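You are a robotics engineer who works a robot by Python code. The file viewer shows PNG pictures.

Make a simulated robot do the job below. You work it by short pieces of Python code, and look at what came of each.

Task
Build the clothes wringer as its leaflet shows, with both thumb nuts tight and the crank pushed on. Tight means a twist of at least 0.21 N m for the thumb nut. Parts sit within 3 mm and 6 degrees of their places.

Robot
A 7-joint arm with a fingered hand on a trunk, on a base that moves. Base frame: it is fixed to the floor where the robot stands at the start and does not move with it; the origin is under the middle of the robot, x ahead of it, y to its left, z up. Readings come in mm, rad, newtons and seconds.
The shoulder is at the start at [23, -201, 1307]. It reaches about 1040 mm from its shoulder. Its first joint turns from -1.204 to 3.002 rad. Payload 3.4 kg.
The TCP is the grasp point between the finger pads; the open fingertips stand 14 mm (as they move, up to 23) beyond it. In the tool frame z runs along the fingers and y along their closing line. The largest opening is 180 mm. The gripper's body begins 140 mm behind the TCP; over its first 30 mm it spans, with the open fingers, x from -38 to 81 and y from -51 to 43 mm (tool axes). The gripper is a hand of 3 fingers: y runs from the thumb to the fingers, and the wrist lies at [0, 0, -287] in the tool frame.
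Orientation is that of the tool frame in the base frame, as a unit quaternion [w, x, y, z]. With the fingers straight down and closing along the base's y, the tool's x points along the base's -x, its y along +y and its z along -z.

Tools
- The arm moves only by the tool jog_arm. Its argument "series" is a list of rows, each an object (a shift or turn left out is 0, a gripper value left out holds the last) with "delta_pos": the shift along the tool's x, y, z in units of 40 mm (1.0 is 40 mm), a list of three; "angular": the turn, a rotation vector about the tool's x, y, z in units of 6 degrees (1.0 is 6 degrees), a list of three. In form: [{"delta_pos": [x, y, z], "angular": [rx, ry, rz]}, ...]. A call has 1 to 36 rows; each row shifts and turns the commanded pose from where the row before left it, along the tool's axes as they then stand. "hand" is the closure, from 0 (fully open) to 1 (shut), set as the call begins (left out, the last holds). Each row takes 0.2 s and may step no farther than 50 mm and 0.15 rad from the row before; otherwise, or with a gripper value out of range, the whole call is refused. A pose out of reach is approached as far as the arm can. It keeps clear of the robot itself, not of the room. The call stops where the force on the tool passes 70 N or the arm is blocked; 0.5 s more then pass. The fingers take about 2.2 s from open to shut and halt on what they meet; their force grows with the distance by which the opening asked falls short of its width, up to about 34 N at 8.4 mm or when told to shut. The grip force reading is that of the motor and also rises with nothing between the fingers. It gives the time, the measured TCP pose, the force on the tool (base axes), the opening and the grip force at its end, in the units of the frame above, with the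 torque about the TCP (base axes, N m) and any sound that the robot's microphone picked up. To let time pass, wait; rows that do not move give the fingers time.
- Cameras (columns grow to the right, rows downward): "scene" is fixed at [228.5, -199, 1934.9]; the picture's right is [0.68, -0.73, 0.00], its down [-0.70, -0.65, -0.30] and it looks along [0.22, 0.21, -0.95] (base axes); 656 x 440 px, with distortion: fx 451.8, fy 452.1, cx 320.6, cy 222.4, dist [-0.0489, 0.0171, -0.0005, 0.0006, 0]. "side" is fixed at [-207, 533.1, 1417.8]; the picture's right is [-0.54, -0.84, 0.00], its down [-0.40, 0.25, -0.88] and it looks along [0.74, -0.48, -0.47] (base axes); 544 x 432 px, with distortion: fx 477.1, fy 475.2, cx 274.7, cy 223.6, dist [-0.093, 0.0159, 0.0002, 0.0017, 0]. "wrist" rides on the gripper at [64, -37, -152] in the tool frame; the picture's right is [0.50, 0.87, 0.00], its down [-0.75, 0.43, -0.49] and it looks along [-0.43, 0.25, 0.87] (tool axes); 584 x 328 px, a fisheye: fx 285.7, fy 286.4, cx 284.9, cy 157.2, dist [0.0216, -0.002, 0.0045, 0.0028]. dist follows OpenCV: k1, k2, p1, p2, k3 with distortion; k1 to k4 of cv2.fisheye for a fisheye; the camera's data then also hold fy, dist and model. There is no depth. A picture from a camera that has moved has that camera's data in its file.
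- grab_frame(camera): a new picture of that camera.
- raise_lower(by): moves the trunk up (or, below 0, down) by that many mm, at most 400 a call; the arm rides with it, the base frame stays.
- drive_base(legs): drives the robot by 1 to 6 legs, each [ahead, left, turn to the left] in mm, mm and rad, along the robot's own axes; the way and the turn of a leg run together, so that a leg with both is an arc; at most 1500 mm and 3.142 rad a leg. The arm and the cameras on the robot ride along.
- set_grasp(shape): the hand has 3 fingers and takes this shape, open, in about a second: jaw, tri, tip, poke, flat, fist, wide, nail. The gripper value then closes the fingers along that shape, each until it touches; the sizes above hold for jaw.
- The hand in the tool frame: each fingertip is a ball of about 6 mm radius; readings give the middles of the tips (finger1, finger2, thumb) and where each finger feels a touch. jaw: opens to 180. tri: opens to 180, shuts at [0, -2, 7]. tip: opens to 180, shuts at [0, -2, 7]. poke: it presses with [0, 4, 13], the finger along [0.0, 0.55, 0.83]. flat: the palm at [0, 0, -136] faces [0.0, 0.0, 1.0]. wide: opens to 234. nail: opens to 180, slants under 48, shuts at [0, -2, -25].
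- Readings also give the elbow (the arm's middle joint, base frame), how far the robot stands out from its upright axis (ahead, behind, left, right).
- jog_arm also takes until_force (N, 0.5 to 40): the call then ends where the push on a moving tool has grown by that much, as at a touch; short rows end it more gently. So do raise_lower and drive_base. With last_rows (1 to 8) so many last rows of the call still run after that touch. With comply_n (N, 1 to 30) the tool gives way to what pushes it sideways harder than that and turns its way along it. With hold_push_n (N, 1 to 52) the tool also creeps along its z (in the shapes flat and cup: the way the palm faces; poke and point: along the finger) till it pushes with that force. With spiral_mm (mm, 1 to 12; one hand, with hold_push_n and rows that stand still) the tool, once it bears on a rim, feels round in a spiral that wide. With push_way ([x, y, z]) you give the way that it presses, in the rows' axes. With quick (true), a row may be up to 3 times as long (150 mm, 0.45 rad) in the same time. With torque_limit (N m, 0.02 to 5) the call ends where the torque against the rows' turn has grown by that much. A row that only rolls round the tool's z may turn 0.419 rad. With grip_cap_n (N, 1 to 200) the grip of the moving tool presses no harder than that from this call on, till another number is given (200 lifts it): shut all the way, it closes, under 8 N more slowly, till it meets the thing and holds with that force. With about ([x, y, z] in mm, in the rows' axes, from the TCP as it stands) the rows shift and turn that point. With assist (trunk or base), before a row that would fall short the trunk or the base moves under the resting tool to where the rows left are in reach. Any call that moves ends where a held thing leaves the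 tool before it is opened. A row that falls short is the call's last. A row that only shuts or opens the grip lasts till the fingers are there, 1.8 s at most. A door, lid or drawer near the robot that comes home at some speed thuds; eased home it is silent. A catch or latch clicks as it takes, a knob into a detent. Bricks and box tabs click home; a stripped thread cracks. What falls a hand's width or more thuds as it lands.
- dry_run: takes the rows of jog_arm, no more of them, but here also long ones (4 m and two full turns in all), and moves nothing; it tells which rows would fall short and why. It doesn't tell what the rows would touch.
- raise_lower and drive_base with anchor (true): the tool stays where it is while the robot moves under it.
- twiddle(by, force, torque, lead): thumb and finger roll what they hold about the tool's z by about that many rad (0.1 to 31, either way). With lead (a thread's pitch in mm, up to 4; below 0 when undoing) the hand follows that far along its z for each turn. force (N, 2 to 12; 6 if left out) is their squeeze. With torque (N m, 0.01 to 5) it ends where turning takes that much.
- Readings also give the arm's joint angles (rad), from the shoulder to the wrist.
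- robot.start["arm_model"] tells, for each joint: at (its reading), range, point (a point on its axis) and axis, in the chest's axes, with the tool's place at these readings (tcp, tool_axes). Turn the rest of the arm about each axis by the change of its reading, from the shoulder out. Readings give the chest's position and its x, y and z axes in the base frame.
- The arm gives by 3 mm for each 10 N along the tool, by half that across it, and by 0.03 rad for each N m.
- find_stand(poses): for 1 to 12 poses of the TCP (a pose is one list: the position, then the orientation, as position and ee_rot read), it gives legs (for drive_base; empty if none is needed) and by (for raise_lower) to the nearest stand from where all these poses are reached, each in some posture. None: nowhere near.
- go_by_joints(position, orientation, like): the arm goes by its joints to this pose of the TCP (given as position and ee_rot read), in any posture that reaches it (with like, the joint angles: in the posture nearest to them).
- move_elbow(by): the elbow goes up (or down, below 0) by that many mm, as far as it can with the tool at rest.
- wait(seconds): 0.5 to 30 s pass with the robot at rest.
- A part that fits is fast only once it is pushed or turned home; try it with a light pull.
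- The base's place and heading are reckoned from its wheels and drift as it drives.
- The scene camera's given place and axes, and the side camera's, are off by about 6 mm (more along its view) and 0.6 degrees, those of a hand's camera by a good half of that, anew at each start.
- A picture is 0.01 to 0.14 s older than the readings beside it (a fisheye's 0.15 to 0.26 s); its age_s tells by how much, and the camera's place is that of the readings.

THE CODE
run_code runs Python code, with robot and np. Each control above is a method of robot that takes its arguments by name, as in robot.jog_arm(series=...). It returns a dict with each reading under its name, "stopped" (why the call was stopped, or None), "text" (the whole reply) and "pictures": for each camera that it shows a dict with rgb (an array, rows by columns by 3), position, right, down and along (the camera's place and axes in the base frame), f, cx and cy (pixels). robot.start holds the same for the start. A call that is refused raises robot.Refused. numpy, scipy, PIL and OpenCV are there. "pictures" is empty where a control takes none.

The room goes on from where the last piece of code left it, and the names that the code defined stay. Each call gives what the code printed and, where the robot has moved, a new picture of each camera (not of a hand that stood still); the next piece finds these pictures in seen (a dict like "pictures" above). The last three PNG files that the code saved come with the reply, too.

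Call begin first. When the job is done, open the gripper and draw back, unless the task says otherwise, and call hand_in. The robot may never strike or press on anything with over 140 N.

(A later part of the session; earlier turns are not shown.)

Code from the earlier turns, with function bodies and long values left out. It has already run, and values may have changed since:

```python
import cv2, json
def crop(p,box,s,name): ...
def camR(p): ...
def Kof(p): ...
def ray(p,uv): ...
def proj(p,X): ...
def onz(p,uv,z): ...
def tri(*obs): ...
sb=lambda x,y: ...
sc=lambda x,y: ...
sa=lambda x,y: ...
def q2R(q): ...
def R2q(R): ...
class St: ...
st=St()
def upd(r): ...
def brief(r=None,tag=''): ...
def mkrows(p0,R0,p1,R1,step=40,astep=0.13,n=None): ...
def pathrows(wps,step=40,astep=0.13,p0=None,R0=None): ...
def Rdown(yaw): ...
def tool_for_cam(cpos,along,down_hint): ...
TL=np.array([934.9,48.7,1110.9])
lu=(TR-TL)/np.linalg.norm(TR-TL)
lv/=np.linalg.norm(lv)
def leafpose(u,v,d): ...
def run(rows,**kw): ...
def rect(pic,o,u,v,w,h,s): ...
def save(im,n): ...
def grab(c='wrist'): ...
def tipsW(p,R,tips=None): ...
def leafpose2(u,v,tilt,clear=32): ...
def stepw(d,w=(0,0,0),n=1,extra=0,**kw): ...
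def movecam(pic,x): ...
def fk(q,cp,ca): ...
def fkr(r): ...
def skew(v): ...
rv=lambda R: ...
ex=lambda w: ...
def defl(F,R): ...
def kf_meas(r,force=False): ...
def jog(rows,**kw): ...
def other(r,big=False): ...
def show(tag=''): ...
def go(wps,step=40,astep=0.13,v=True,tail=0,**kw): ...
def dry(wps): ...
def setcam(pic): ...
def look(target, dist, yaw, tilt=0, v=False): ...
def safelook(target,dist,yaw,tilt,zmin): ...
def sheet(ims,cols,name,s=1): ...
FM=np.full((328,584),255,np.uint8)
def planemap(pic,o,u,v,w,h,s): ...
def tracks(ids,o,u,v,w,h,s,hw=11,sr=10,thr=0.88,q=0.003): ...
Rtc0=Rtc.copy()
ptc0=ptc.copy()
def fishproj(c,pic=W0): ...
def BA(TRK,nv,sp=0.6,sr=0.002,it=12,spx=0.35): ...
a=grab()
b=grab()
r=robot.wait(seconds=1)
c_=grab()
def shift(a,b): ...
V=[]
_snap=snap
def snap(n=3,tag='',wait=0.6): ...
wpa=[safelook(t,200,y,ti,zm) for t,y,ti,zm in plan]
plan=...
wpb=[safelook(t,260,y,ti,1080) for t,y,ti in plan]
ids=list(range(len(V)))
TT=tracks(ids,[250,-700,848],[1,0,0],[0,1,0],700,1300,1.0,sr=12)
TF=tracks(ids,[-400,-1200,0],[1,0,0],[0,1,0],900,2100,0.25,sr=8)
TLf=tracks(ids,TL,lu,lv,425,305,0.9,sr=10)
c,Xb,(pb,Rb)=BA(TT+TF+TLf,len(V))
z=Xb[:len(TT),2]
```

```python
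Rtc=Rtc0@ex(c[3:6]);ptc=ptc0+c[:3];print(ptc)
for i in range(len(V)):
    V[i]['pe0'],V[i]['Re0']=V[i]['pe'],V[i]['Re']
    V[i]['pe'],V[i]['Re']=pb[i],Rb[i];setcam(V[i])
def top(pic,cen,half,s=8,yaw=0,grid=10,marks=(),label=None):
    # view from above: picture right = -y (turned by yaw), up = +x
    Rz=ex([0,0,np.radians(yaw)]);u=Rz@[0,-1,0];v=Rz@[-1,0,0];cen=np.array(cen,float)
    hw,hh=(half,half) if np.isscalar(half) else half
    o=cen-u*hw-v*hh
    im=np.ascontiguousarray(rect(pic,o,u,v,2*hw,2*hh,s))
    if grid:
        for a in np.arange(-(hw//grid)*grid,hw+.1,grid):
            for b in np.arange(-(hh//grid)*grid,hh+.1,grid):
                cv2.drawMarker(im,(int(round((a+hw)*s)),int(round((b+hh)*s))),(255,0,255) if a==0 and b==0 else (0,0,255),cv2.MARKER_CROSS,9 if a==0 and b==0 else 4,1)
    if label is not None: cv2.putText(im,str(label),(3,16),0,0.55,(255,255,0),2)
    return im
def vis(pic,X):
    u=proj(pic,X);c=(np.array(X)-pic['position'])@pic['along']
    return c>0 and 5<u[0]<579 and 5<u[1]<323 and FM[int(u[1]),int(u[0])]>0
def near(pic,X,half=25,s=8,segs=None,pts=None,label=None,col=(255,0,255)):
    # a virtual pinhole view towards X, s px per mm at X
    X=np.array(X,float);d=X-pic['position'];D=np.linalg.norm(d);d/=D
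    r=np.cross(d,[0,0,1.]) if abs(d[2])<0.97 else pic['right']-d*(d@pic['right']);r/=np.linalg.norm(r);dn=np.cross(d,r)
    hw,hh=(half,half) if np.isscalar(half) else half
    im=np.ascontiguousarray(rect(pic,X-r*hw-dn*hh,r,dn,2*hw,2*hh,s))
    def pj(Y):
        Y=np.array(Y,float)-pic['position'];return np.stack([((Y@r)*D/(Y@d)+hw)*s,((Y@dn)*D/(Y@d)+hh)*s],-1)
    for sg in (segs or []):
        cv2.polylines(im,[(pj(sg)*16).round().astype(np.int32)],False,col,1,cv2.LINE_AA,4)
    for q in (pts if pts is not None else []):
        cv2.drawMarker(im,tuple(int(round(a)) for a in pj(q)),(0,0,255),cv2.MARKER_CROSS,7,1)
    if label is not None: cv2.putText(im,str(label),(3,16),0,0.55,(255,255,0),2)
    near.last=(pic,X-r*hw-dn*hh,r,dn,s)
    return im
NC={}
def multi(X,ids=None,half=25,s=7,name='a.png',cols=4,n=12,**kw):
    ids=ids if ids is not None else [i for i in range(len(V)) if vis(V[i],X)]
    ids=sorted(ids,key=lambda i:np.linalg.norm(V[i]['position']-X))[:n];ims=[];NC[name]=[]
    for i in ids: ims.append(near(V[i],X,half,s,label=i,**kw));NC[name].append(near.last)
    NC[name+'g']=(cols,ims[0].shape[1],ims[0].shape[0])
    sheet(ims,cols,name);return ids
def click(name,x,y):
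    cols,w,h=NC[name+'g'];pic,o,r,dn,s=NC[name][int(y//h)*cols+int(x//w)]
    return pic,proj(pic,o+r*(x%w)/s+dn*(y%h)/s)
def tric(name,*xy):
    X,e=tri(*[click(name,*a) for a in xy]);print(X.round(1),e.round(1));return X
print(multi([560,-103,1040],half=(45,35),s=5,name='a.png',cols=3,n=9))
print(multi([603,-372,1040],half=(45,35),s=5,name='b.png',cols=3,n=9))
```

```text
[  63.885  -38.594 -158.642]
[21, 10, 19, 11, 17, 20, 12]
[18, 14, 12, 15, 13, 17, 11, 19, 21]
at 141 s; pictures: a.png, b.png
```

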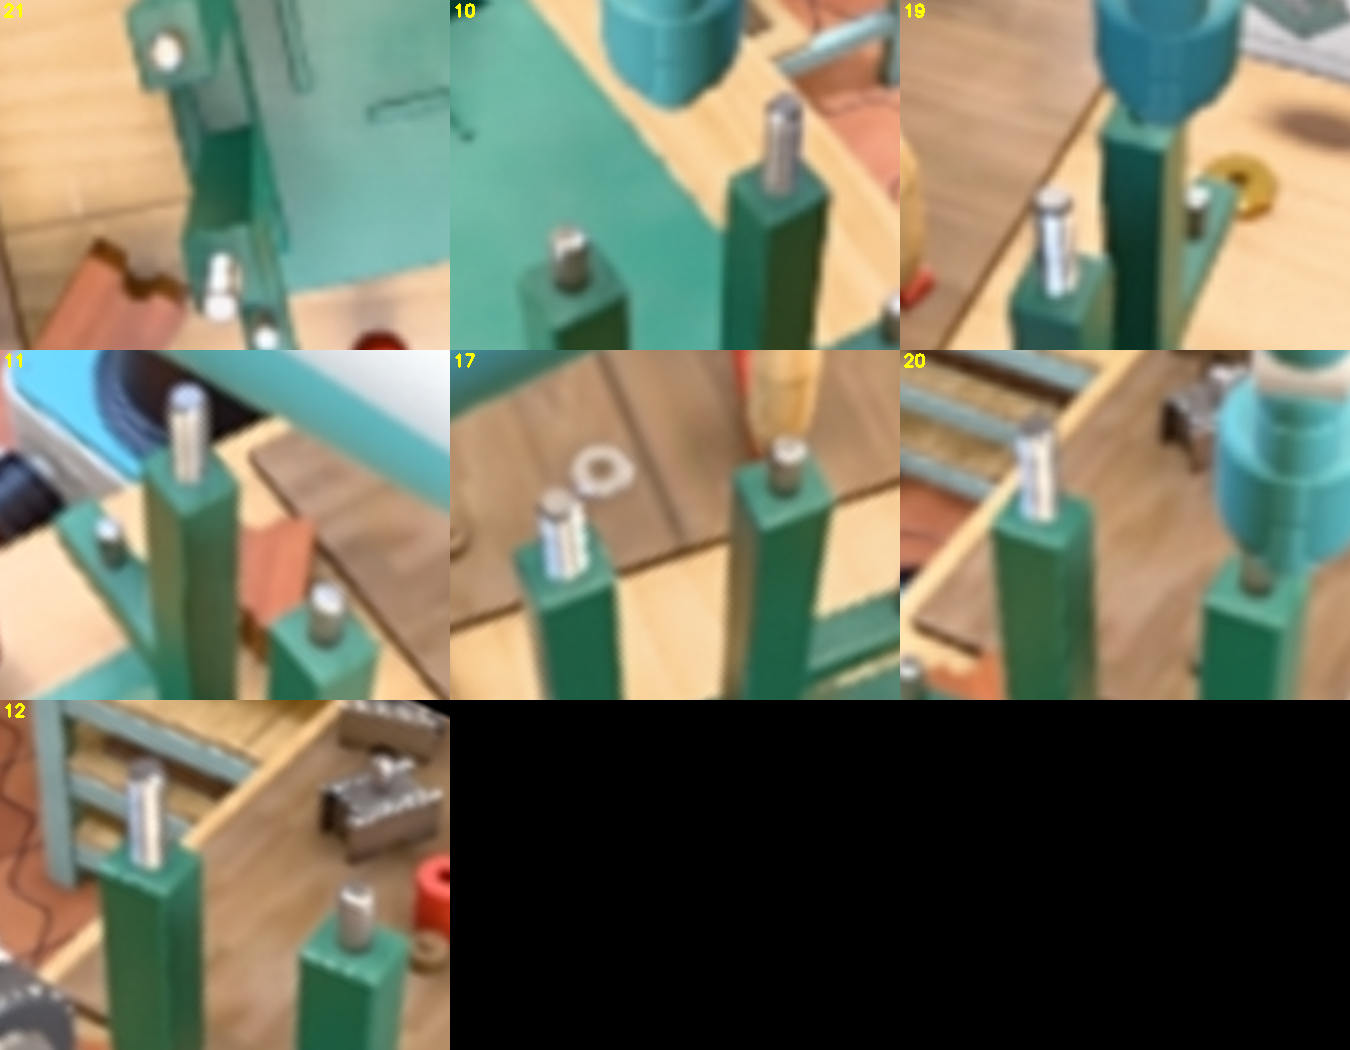

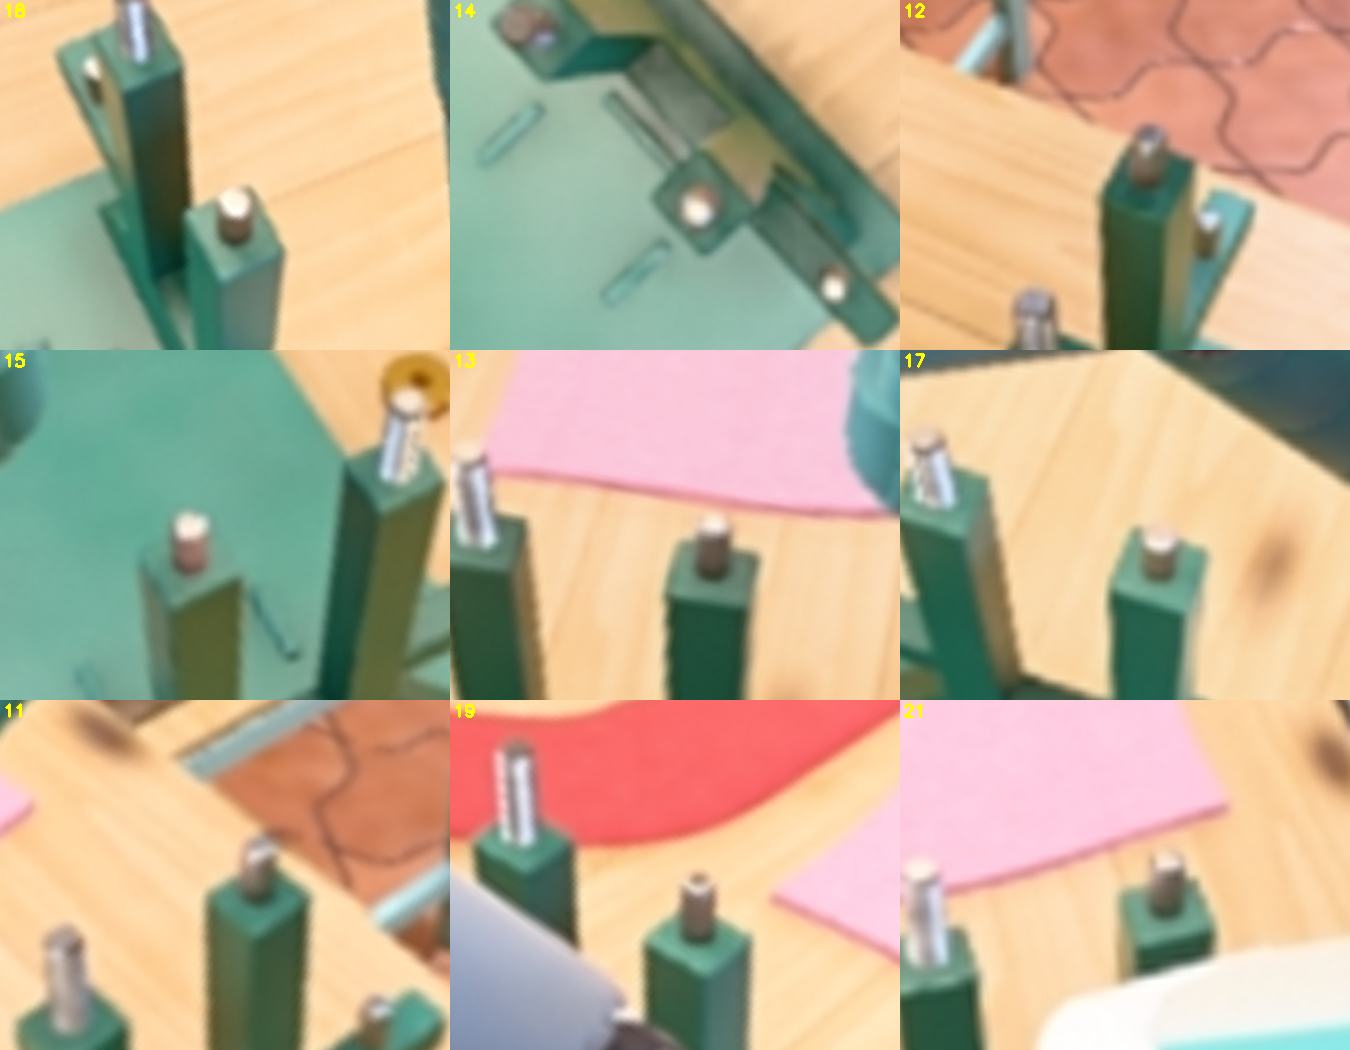

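```python
sFL=tric('a.png',(220,307),(785,106),(1053,200),(190,398),(558,503),(1035,430),(147,772))
dRL=tric('a.png',(168,54),(569,240),(327,599),(791,449),(357,894))
dFR=tric('b.png',(235,203),(698,211),(1149,138),(191,526),(713,527),(1159,540),(261,852),(698,884),(1168,863))
sRR=tric('b.png',(1034,303),(408,403),(470,458),(927,444),(64,939),(517,750),(921,871))
pFL=tric('a.png',(266,339),(107,530),(910,666))
pFR=tric('b.png',(833,289),(1209,219),(376,1006))
mid=(sFL+dRL+dFR+sRR)/4;print(mid,np.linalg.norm((sFL-dRL)[:2]),np.linalg.norm((sRR-dFR)[:2]),np.linalg.norm(((sFL+dRL)-(sRR+dFR))[:2])/2)
d=(sFL+dRL)-(sRR+dFR);print(np.degrees(np.arctan2(-d[0],d[1])))
```

```text
[ 537.1 -102.  1053.1] [0.4 0.4 0.3 0.6 0.4 1.1 0. ]
[ 585.4  -92.  1043.4] [0.7 0.6 0.2 0.7 0.3]
[ 595.  -372.  1042.9] [0.3 0.8 0.6 1.1 0.1 0.4 0.4 0.4 0.5]
[ 642.7 -361.8 1052.9] [0.6 1.  0.3 1.2 0.4 0.4 0.5]
[ 496.5 -111.   958.8] [0.3 0.2 0.4]
[ 554.1 -381.   959.6] [0.1 0.4 0.2]
[ 590.032 -231.956 1048.054] 49.295399917743424 48.86620714210442 275.97543502586973
12.050332790633064
at 141 s; pictures: none, as the robot has not moved
```

```python
FC=np.array([590.0,-232.0,0]);FY=12.05
def Rz(d): return ex([0,0,np.radians(d)])
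def fr(a,b,z): return FC+Rz(FY)@np.array([a,b,z],float)
def unfr(X): return (np.array(X)-FC)@Rz(FY)
def boxsegs(f,a0,a1,b0,b1,z0,z1):
    S=[[f(a,b,z) for a,b in[(a0,b0),(a1,b0),(a1,b1),(a0,b1),(a0,b0)]] for z in(z0,z1)]
    S+=[[f(a,b,z0),f(a,b,z1)] for a in(a0,a1) for b in(b0,b1)];return S
def circ(cn,r,ax=(0,0,1),n=24):
    ax=np.array(ax,float);u=np.cross(ax,[1,0,0] if abs(ax[0])<.9 else [0,1,0]);u/=np.linalg.norm(u);v=np.cross(ax,u);t=np.linspace(0,2*np.pi,n+1)
    return np.array(cn)+r*(np.outer(np.cos(t),u)+np.outer(np.sin(t),v))
def framesegs(zt=1031,zs=920,h=8.5):
    S=[]
    for sb_ in(-1,1):
        for sa_ in(-1,1):
            S+=boxsegs(fr,sa_*24.5-h,sa_*24.5+h,sb_*138-8,sb_*138+8,zs,zt)
            S+=[circ(fr(sa_*24.5,sb_*138,1053 if sa_*sb_<0 else 1043),3.5),circ(fr(sa_*66,sb_*138,959),3.5)]
    return S
multi(fr(0,138,990),ids=[21,10,19,11,17,20],half=(75,85),s=3,name='a.png',cols=3,segs=framesegs())
multi(fr(0,138,940),ids=[0,1,8,9,20,17,11,10,21],half=(95,75),s=2.4,name='b.png',cols=3)
```

```text
at 141 s; pictures: a.png, b.png
```

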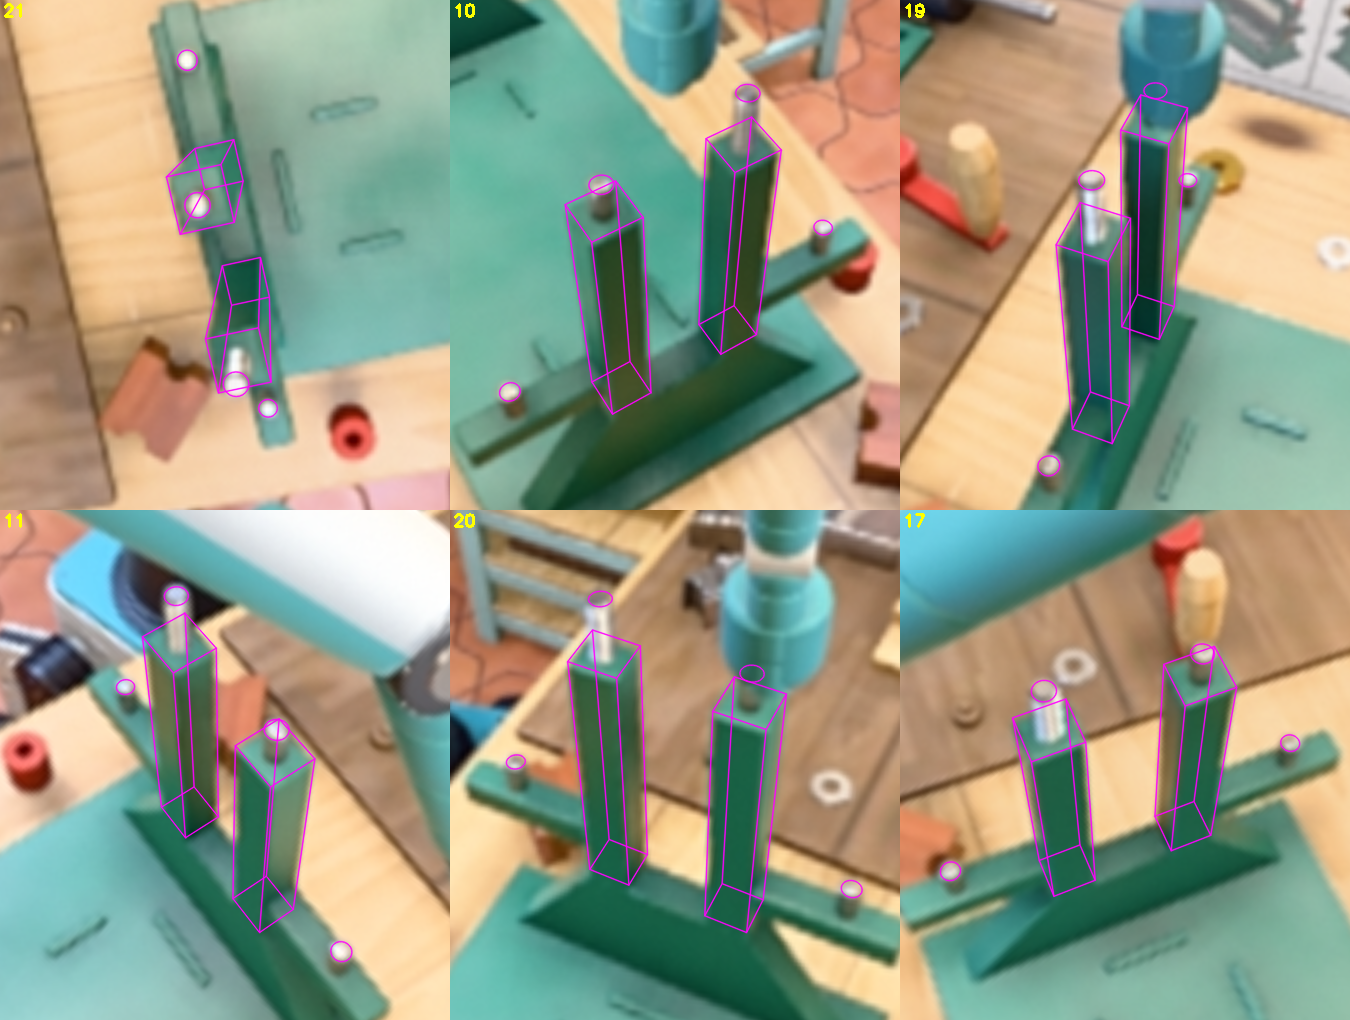

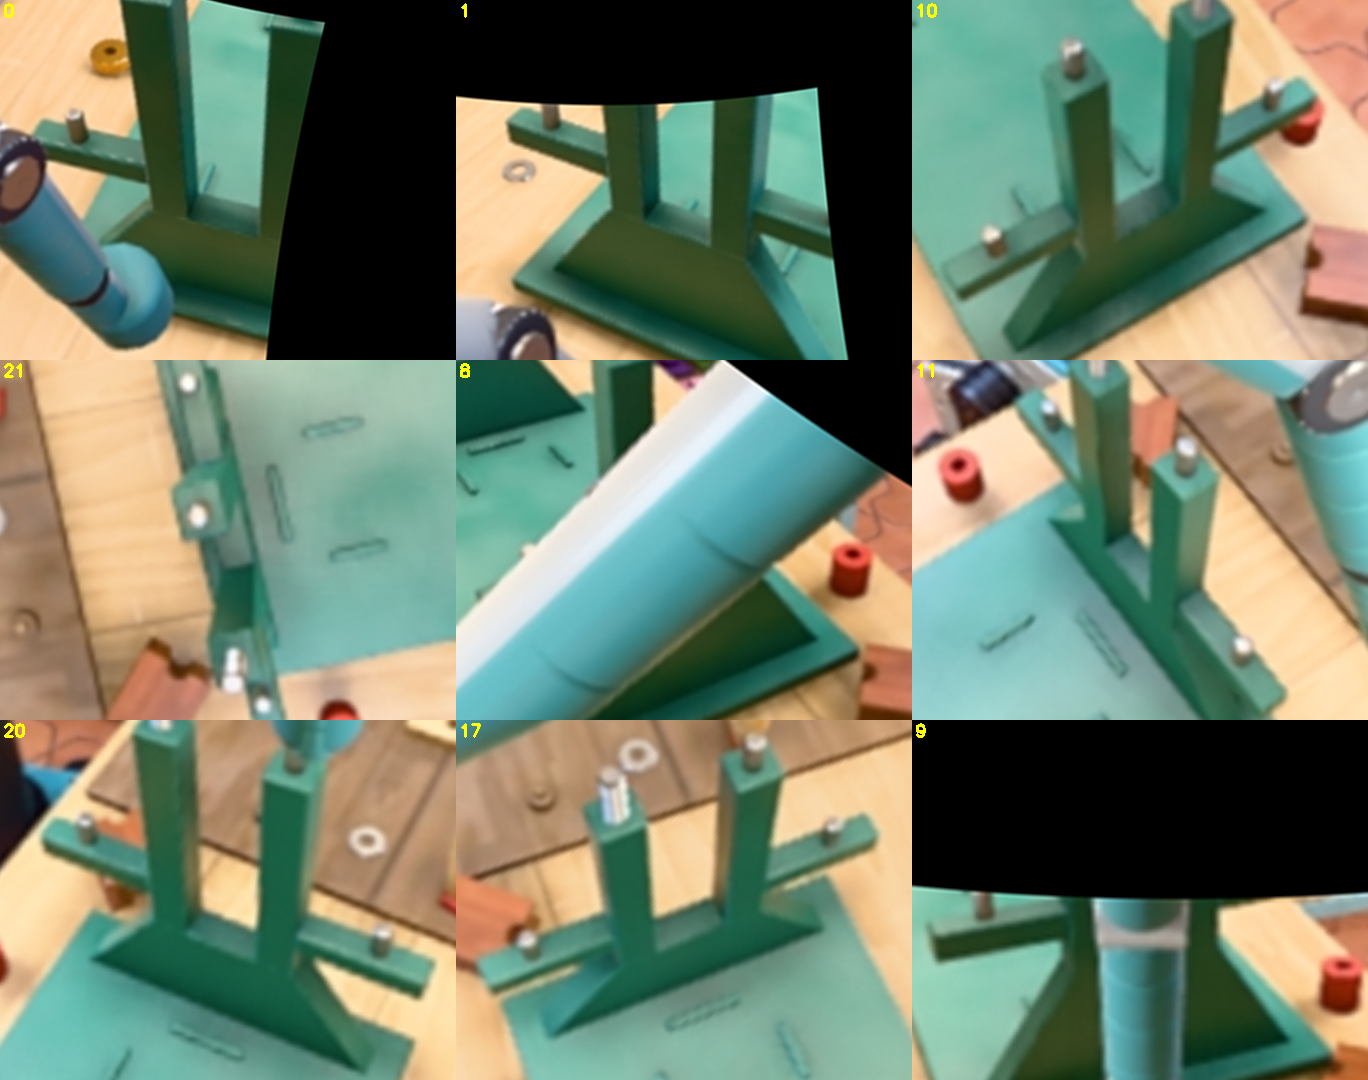

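```python
print('base corner top',unfr(tric('b.png',(514,283),(1306,218),(858,648),(1333,1050))) ) if False else None
ims=[top(V[i],fr(0,0,850),(160,60),4,FY,20,label=i) for i in (17,11,21,18)]
sheet(ims,1,'a.png')
ims=[top(V[i],[455,304,866],(135,50),5,10,10,label=i) for i in (2,6,5)]
sheet(ims,1,'b.png')
```

```text
at 141 s; pictures: a.png, b.png
```

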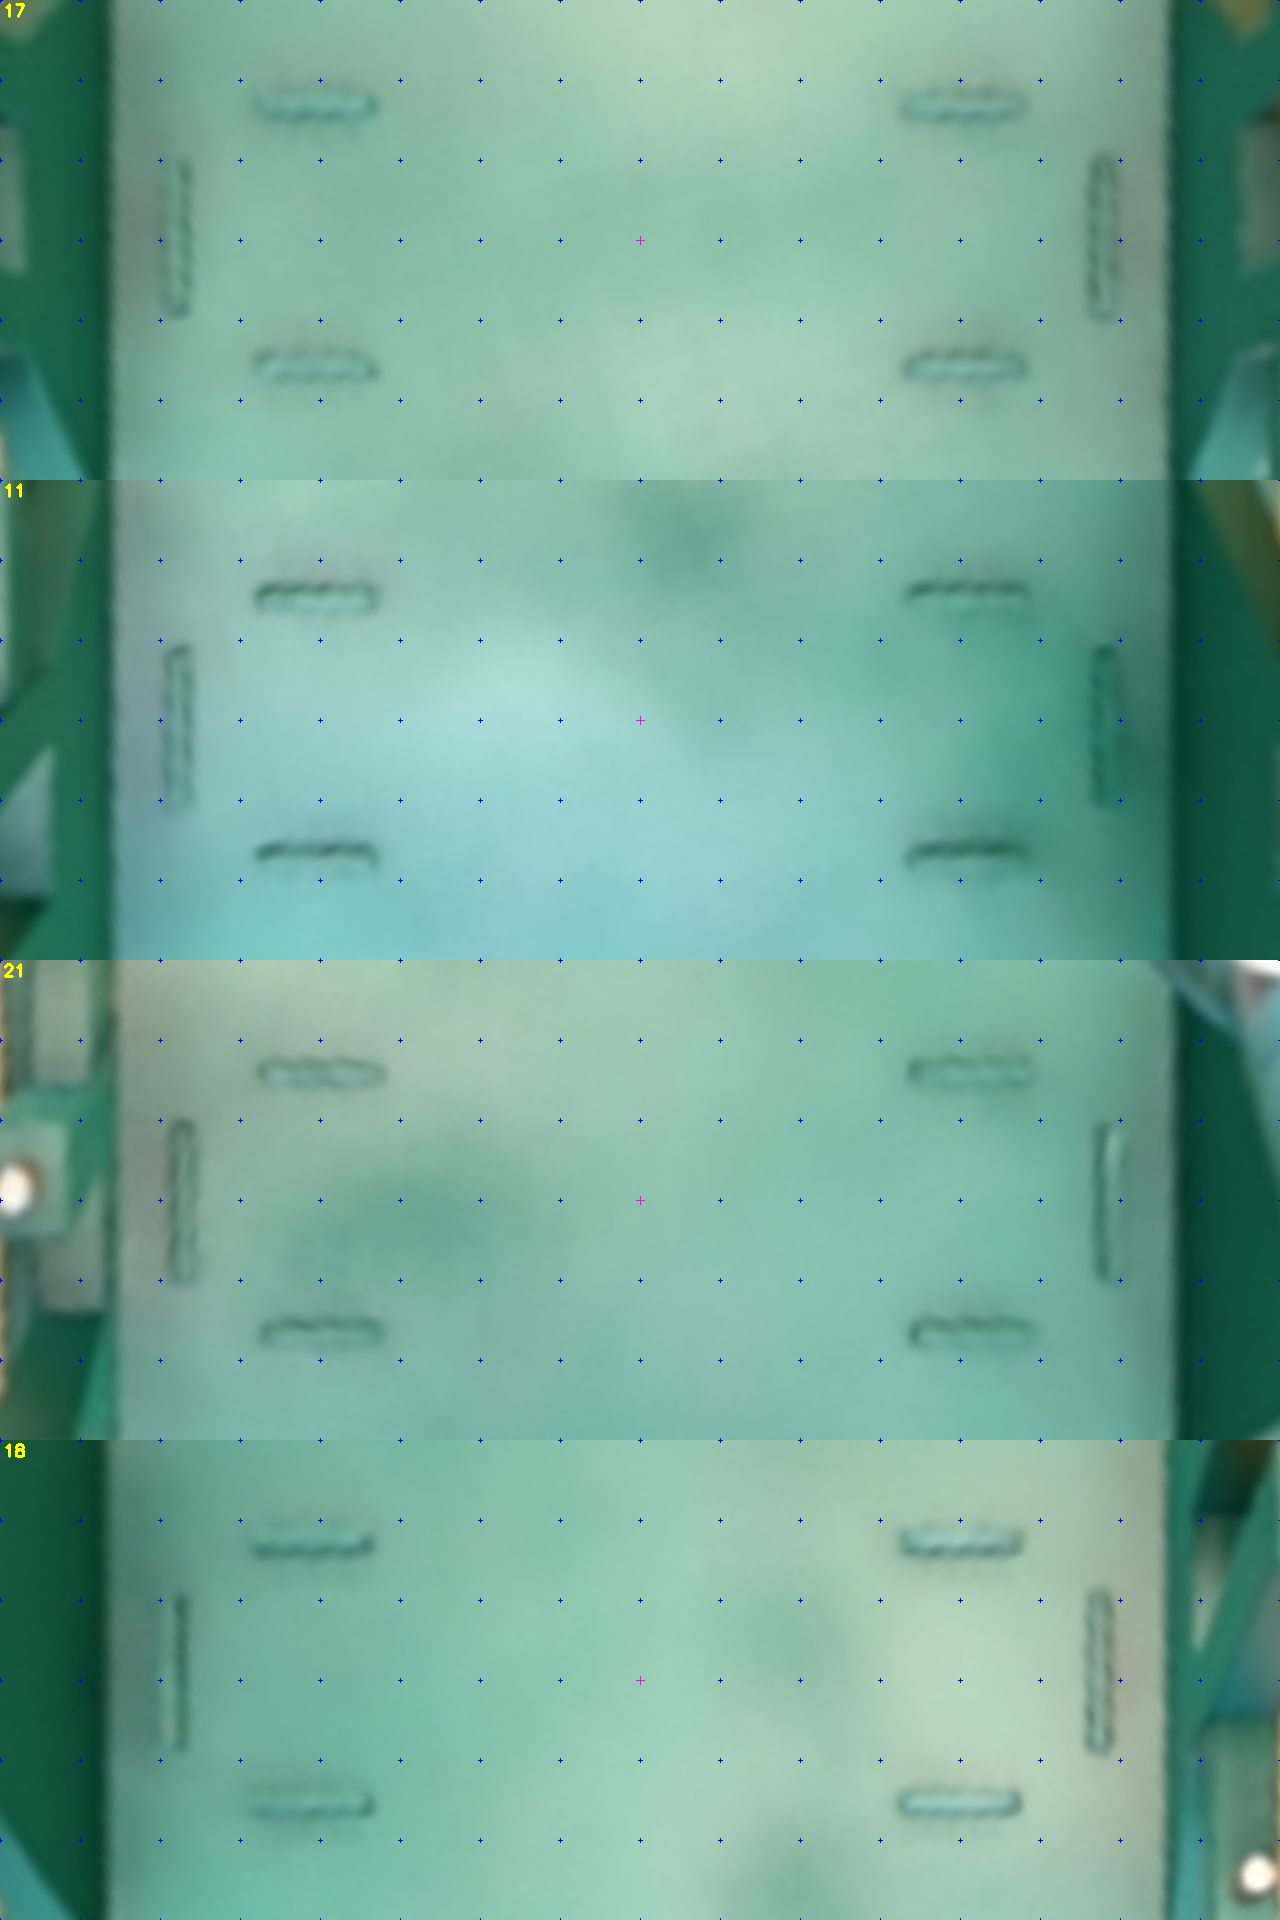

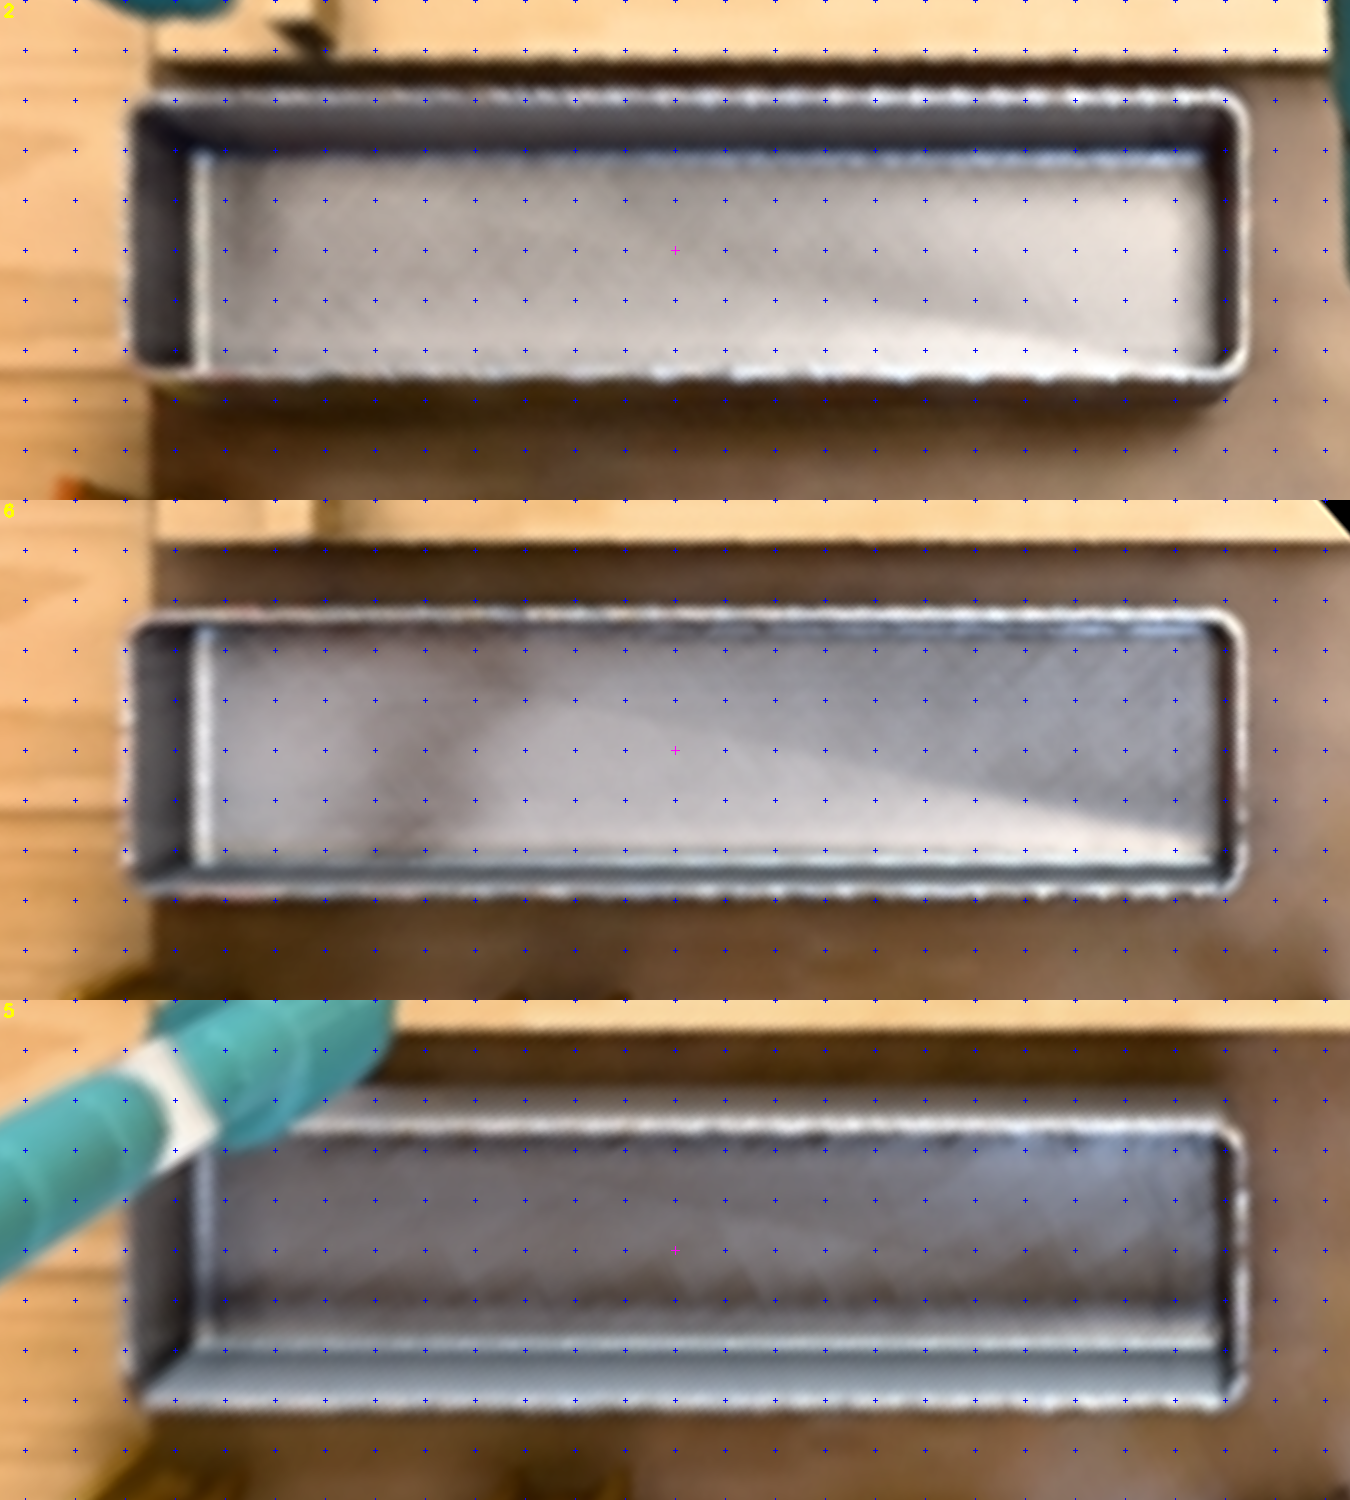

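```python
print(multi([377,319,862],half=30,s=6,name='a.png',cols=4,n=4))
print(multi([365,243,870],half=30,s=6,name='b.png',cols=4,n=8))
print(multi([434,111,865],half=30,s=6,name='c.png',cols=4,n=8))
```

```text
[2, 6, 1, 9]
[2, 6, 1, 0, 3, 5, 9, 17]
[1, 7, 6, 9, 8, 19, 21, 18]
at 141 s; pictures: a.png, b.png, c.png
```

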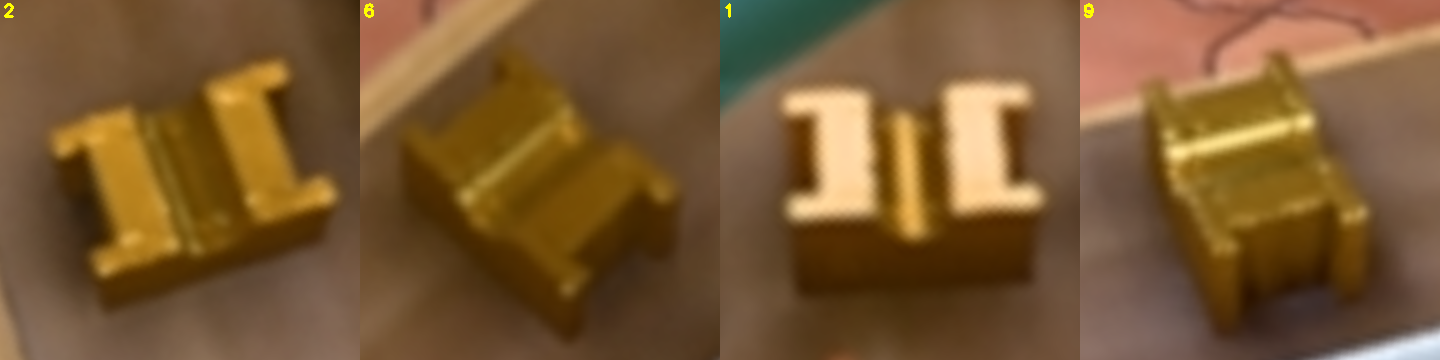

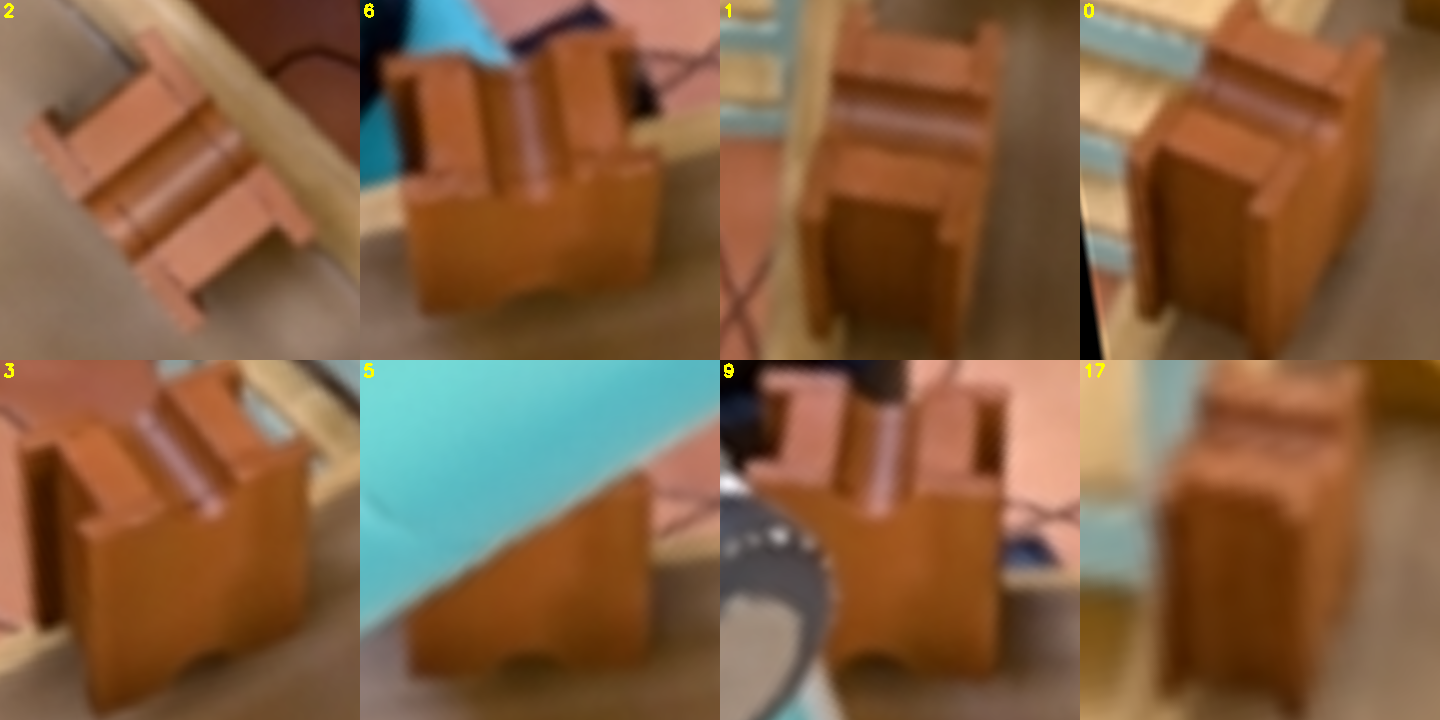

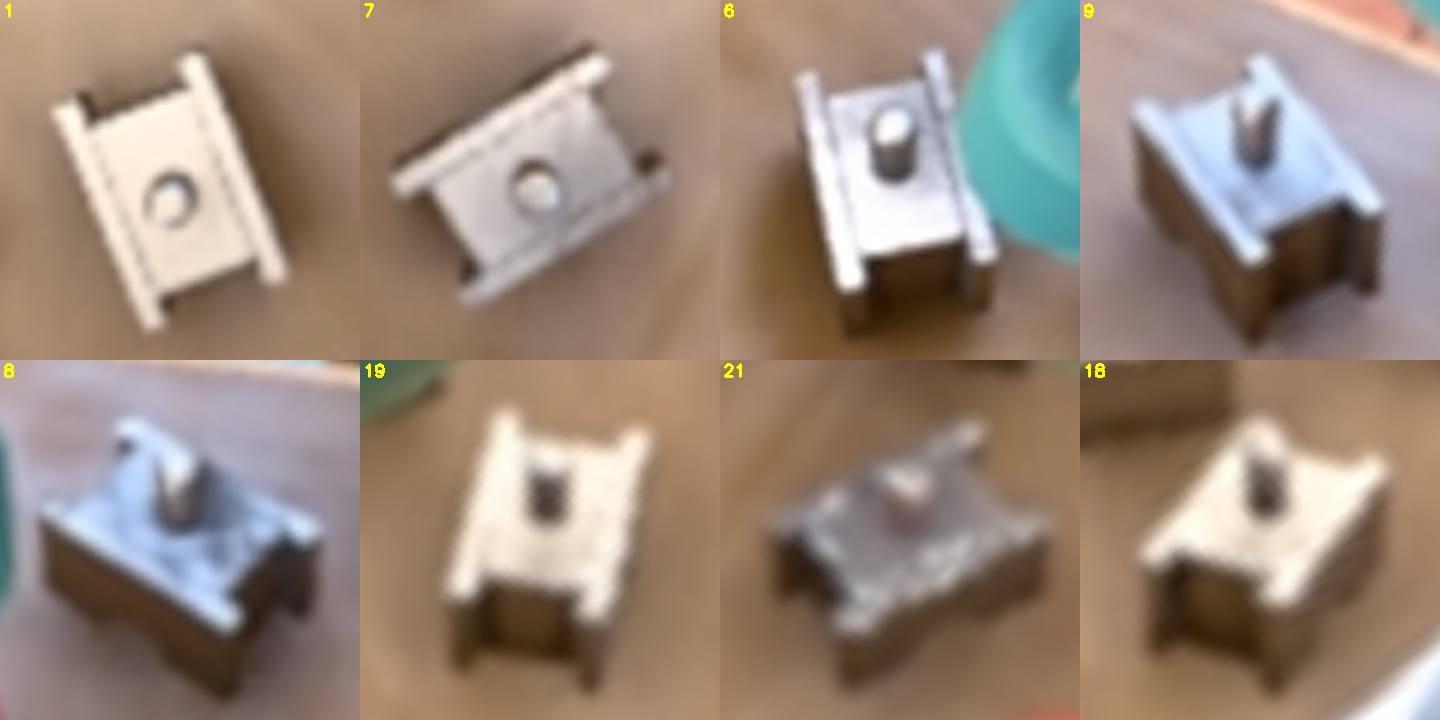

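```python
go([([560,60,1130],Rdown(147)),([430,200,1050],Rdown(147))])
ims=[];ims2=[]
for h in (0.5,0.7,0.85,1.0):
    r=jog([{}],hand=h);upd(robot.wait(seconds=.6));print(h,st.r['width'],st.r['finger_force'],st.r['fingertips'])
    w=grab();ims.append(w['rgb']);s=grab('side');ims2.append(near(s,st.pe+[0,0,60],(70,100),2.5))
sheet(ims,2,'a.png',1.2);sheet(ims2,4,'b.png')
```

```text
t 143.6 est [ 430.5  200.3 1049.5] read [430.8, 200.5, 1049.3] F [-0.3, 0.2, -0.4] T [-0.02, 0.0, 0.03] w 180.1 ff 0.1 
0.5 90.2 0.1 [[43.8, 26.2, 7.1], [-43.4, 25.9, 8.0], [0.7, -51.9, 7.3]]
0.7 54.2 0.1 [[29.0, 17.1, 7.1], [-28.7, 16.6, 6.4], [0.3, -32.9, 6.0]]
0.85 28.1 0.1 [[16.6, 10.1, 6.9], [-17.3, 10.9, 7.6], [0.1, -19.9, 7.2]]
1.0 0.0 33.8 [[3.5, 2.6, 6.4], [-2.6, 5.3, 7.3], [0.0, 0.3, 4.2]]
at 152 s; pictures: scene, wrist, side, a.png, b.png
```

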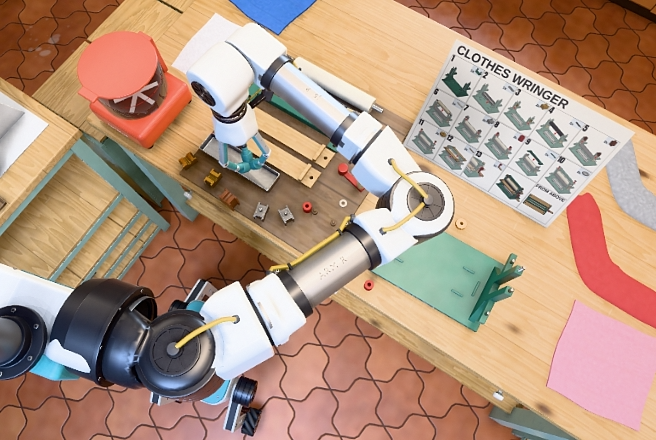

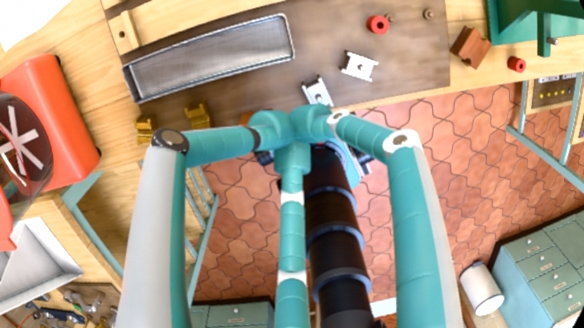

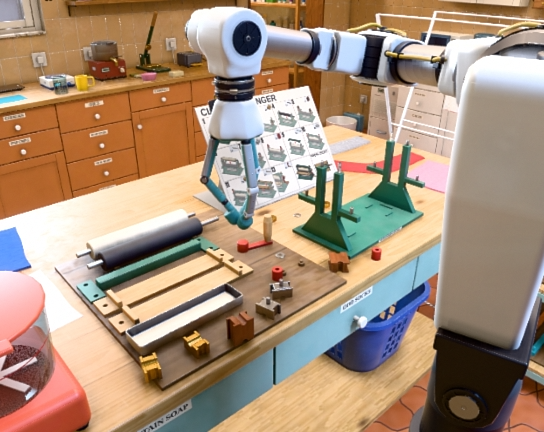

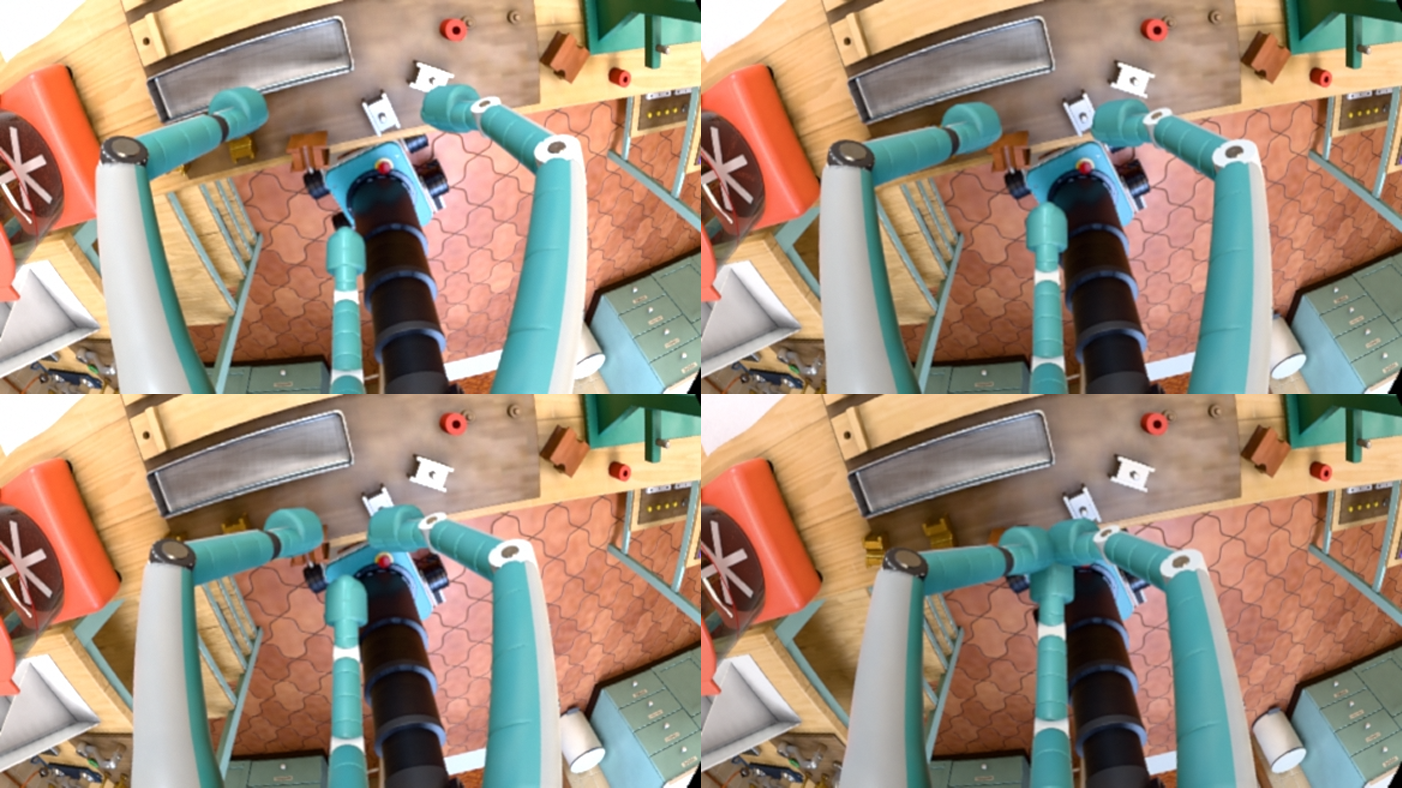

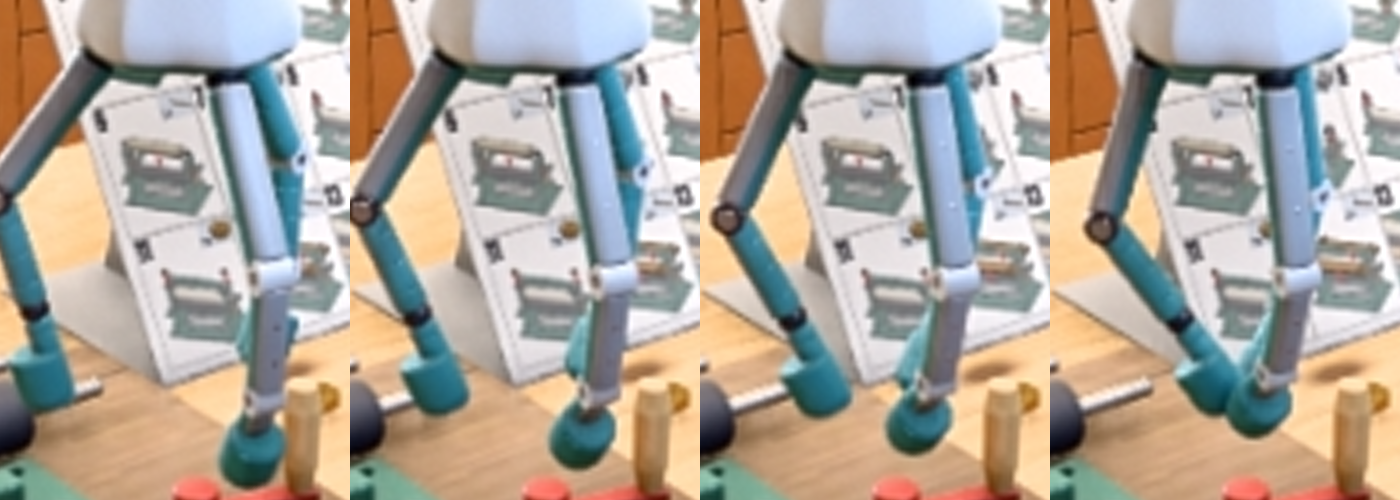

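```python
def tipsegs(pic):
    S=[]
    for t in pic['r']['fingertips']:
        X=pic['pe']+pic['Re']@np.array(t);d=X-pic['position'];S.append(circ(X,6,d/np.linalg.norm(d)))
    return S
ims=[];ims2=[]
for sh in ('jaw','tri','tip','nail'):
    other(robot.set_grasp(shape=sh))
    for h in (0.75,0.87):
        jog([{}],hand=h);w=snap(2);V.pop();print(sh,h,st.r['width'],st.r['finger_force'],st.r['fingertips'])
        ims.append(near(w,w['pe'],45,4,segs=tipsegs(w),label=sh));s=grab('side');ims2.append(near(s,st.pe+[0,0,35],(70,70),2.5,label=sh))
sheet(ims,4,'a.png');sheet(ims2,4,'b.png')
```

```text
jaw 0.75 44.3 0.0 [[24.9, 14.1, 7.0], [-24.7, 13.8, 6.6], [0.1, -29.4, 7.1]]
jaw 0.87 21.8 0.0 [[16.3, 9.3, 8.0], [-15.1, 9.2, 7.7], [0.5, -17.7, 7.8]]
tri 0.75 44.8 0.0 [[24.1, 14.9, 6.7], [-24.6, 15.3, 7.4], [0.6, -29.5, 7.2]]
tri 0.87 23.2 0.0 [[15.7, 9.1, 6.5], [-15.0, 8.8, 7.1], [-0.4, -18.3, 6.7]]
tip 0.75 46.2 0.0 [[24.1, 14.0, 7.3], [-25.2, 15.3, 6.9], [-0.1, -28.5, 6.9]]
tip 0.87 22.2 0.1 [[14.9, 9.2, 6.9], [-15.4, 8.9, 7.1], [0.2, -18.3, 6.8]]
nail 0.75 44.6 0.1 [[24.8, 14.3, -24.6], [-24.7, 14.2, -25.3], [0.6, -29.5, -25.2]]
nail 0.87 22.9 0.0 [[15.1, 9.4, -25.1], [-14.8, 9.2, -25.0], [-0.2, -18.0, -24.7]]
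at 175 s; pictures: scene, wrist, side, a.png, b.png
```

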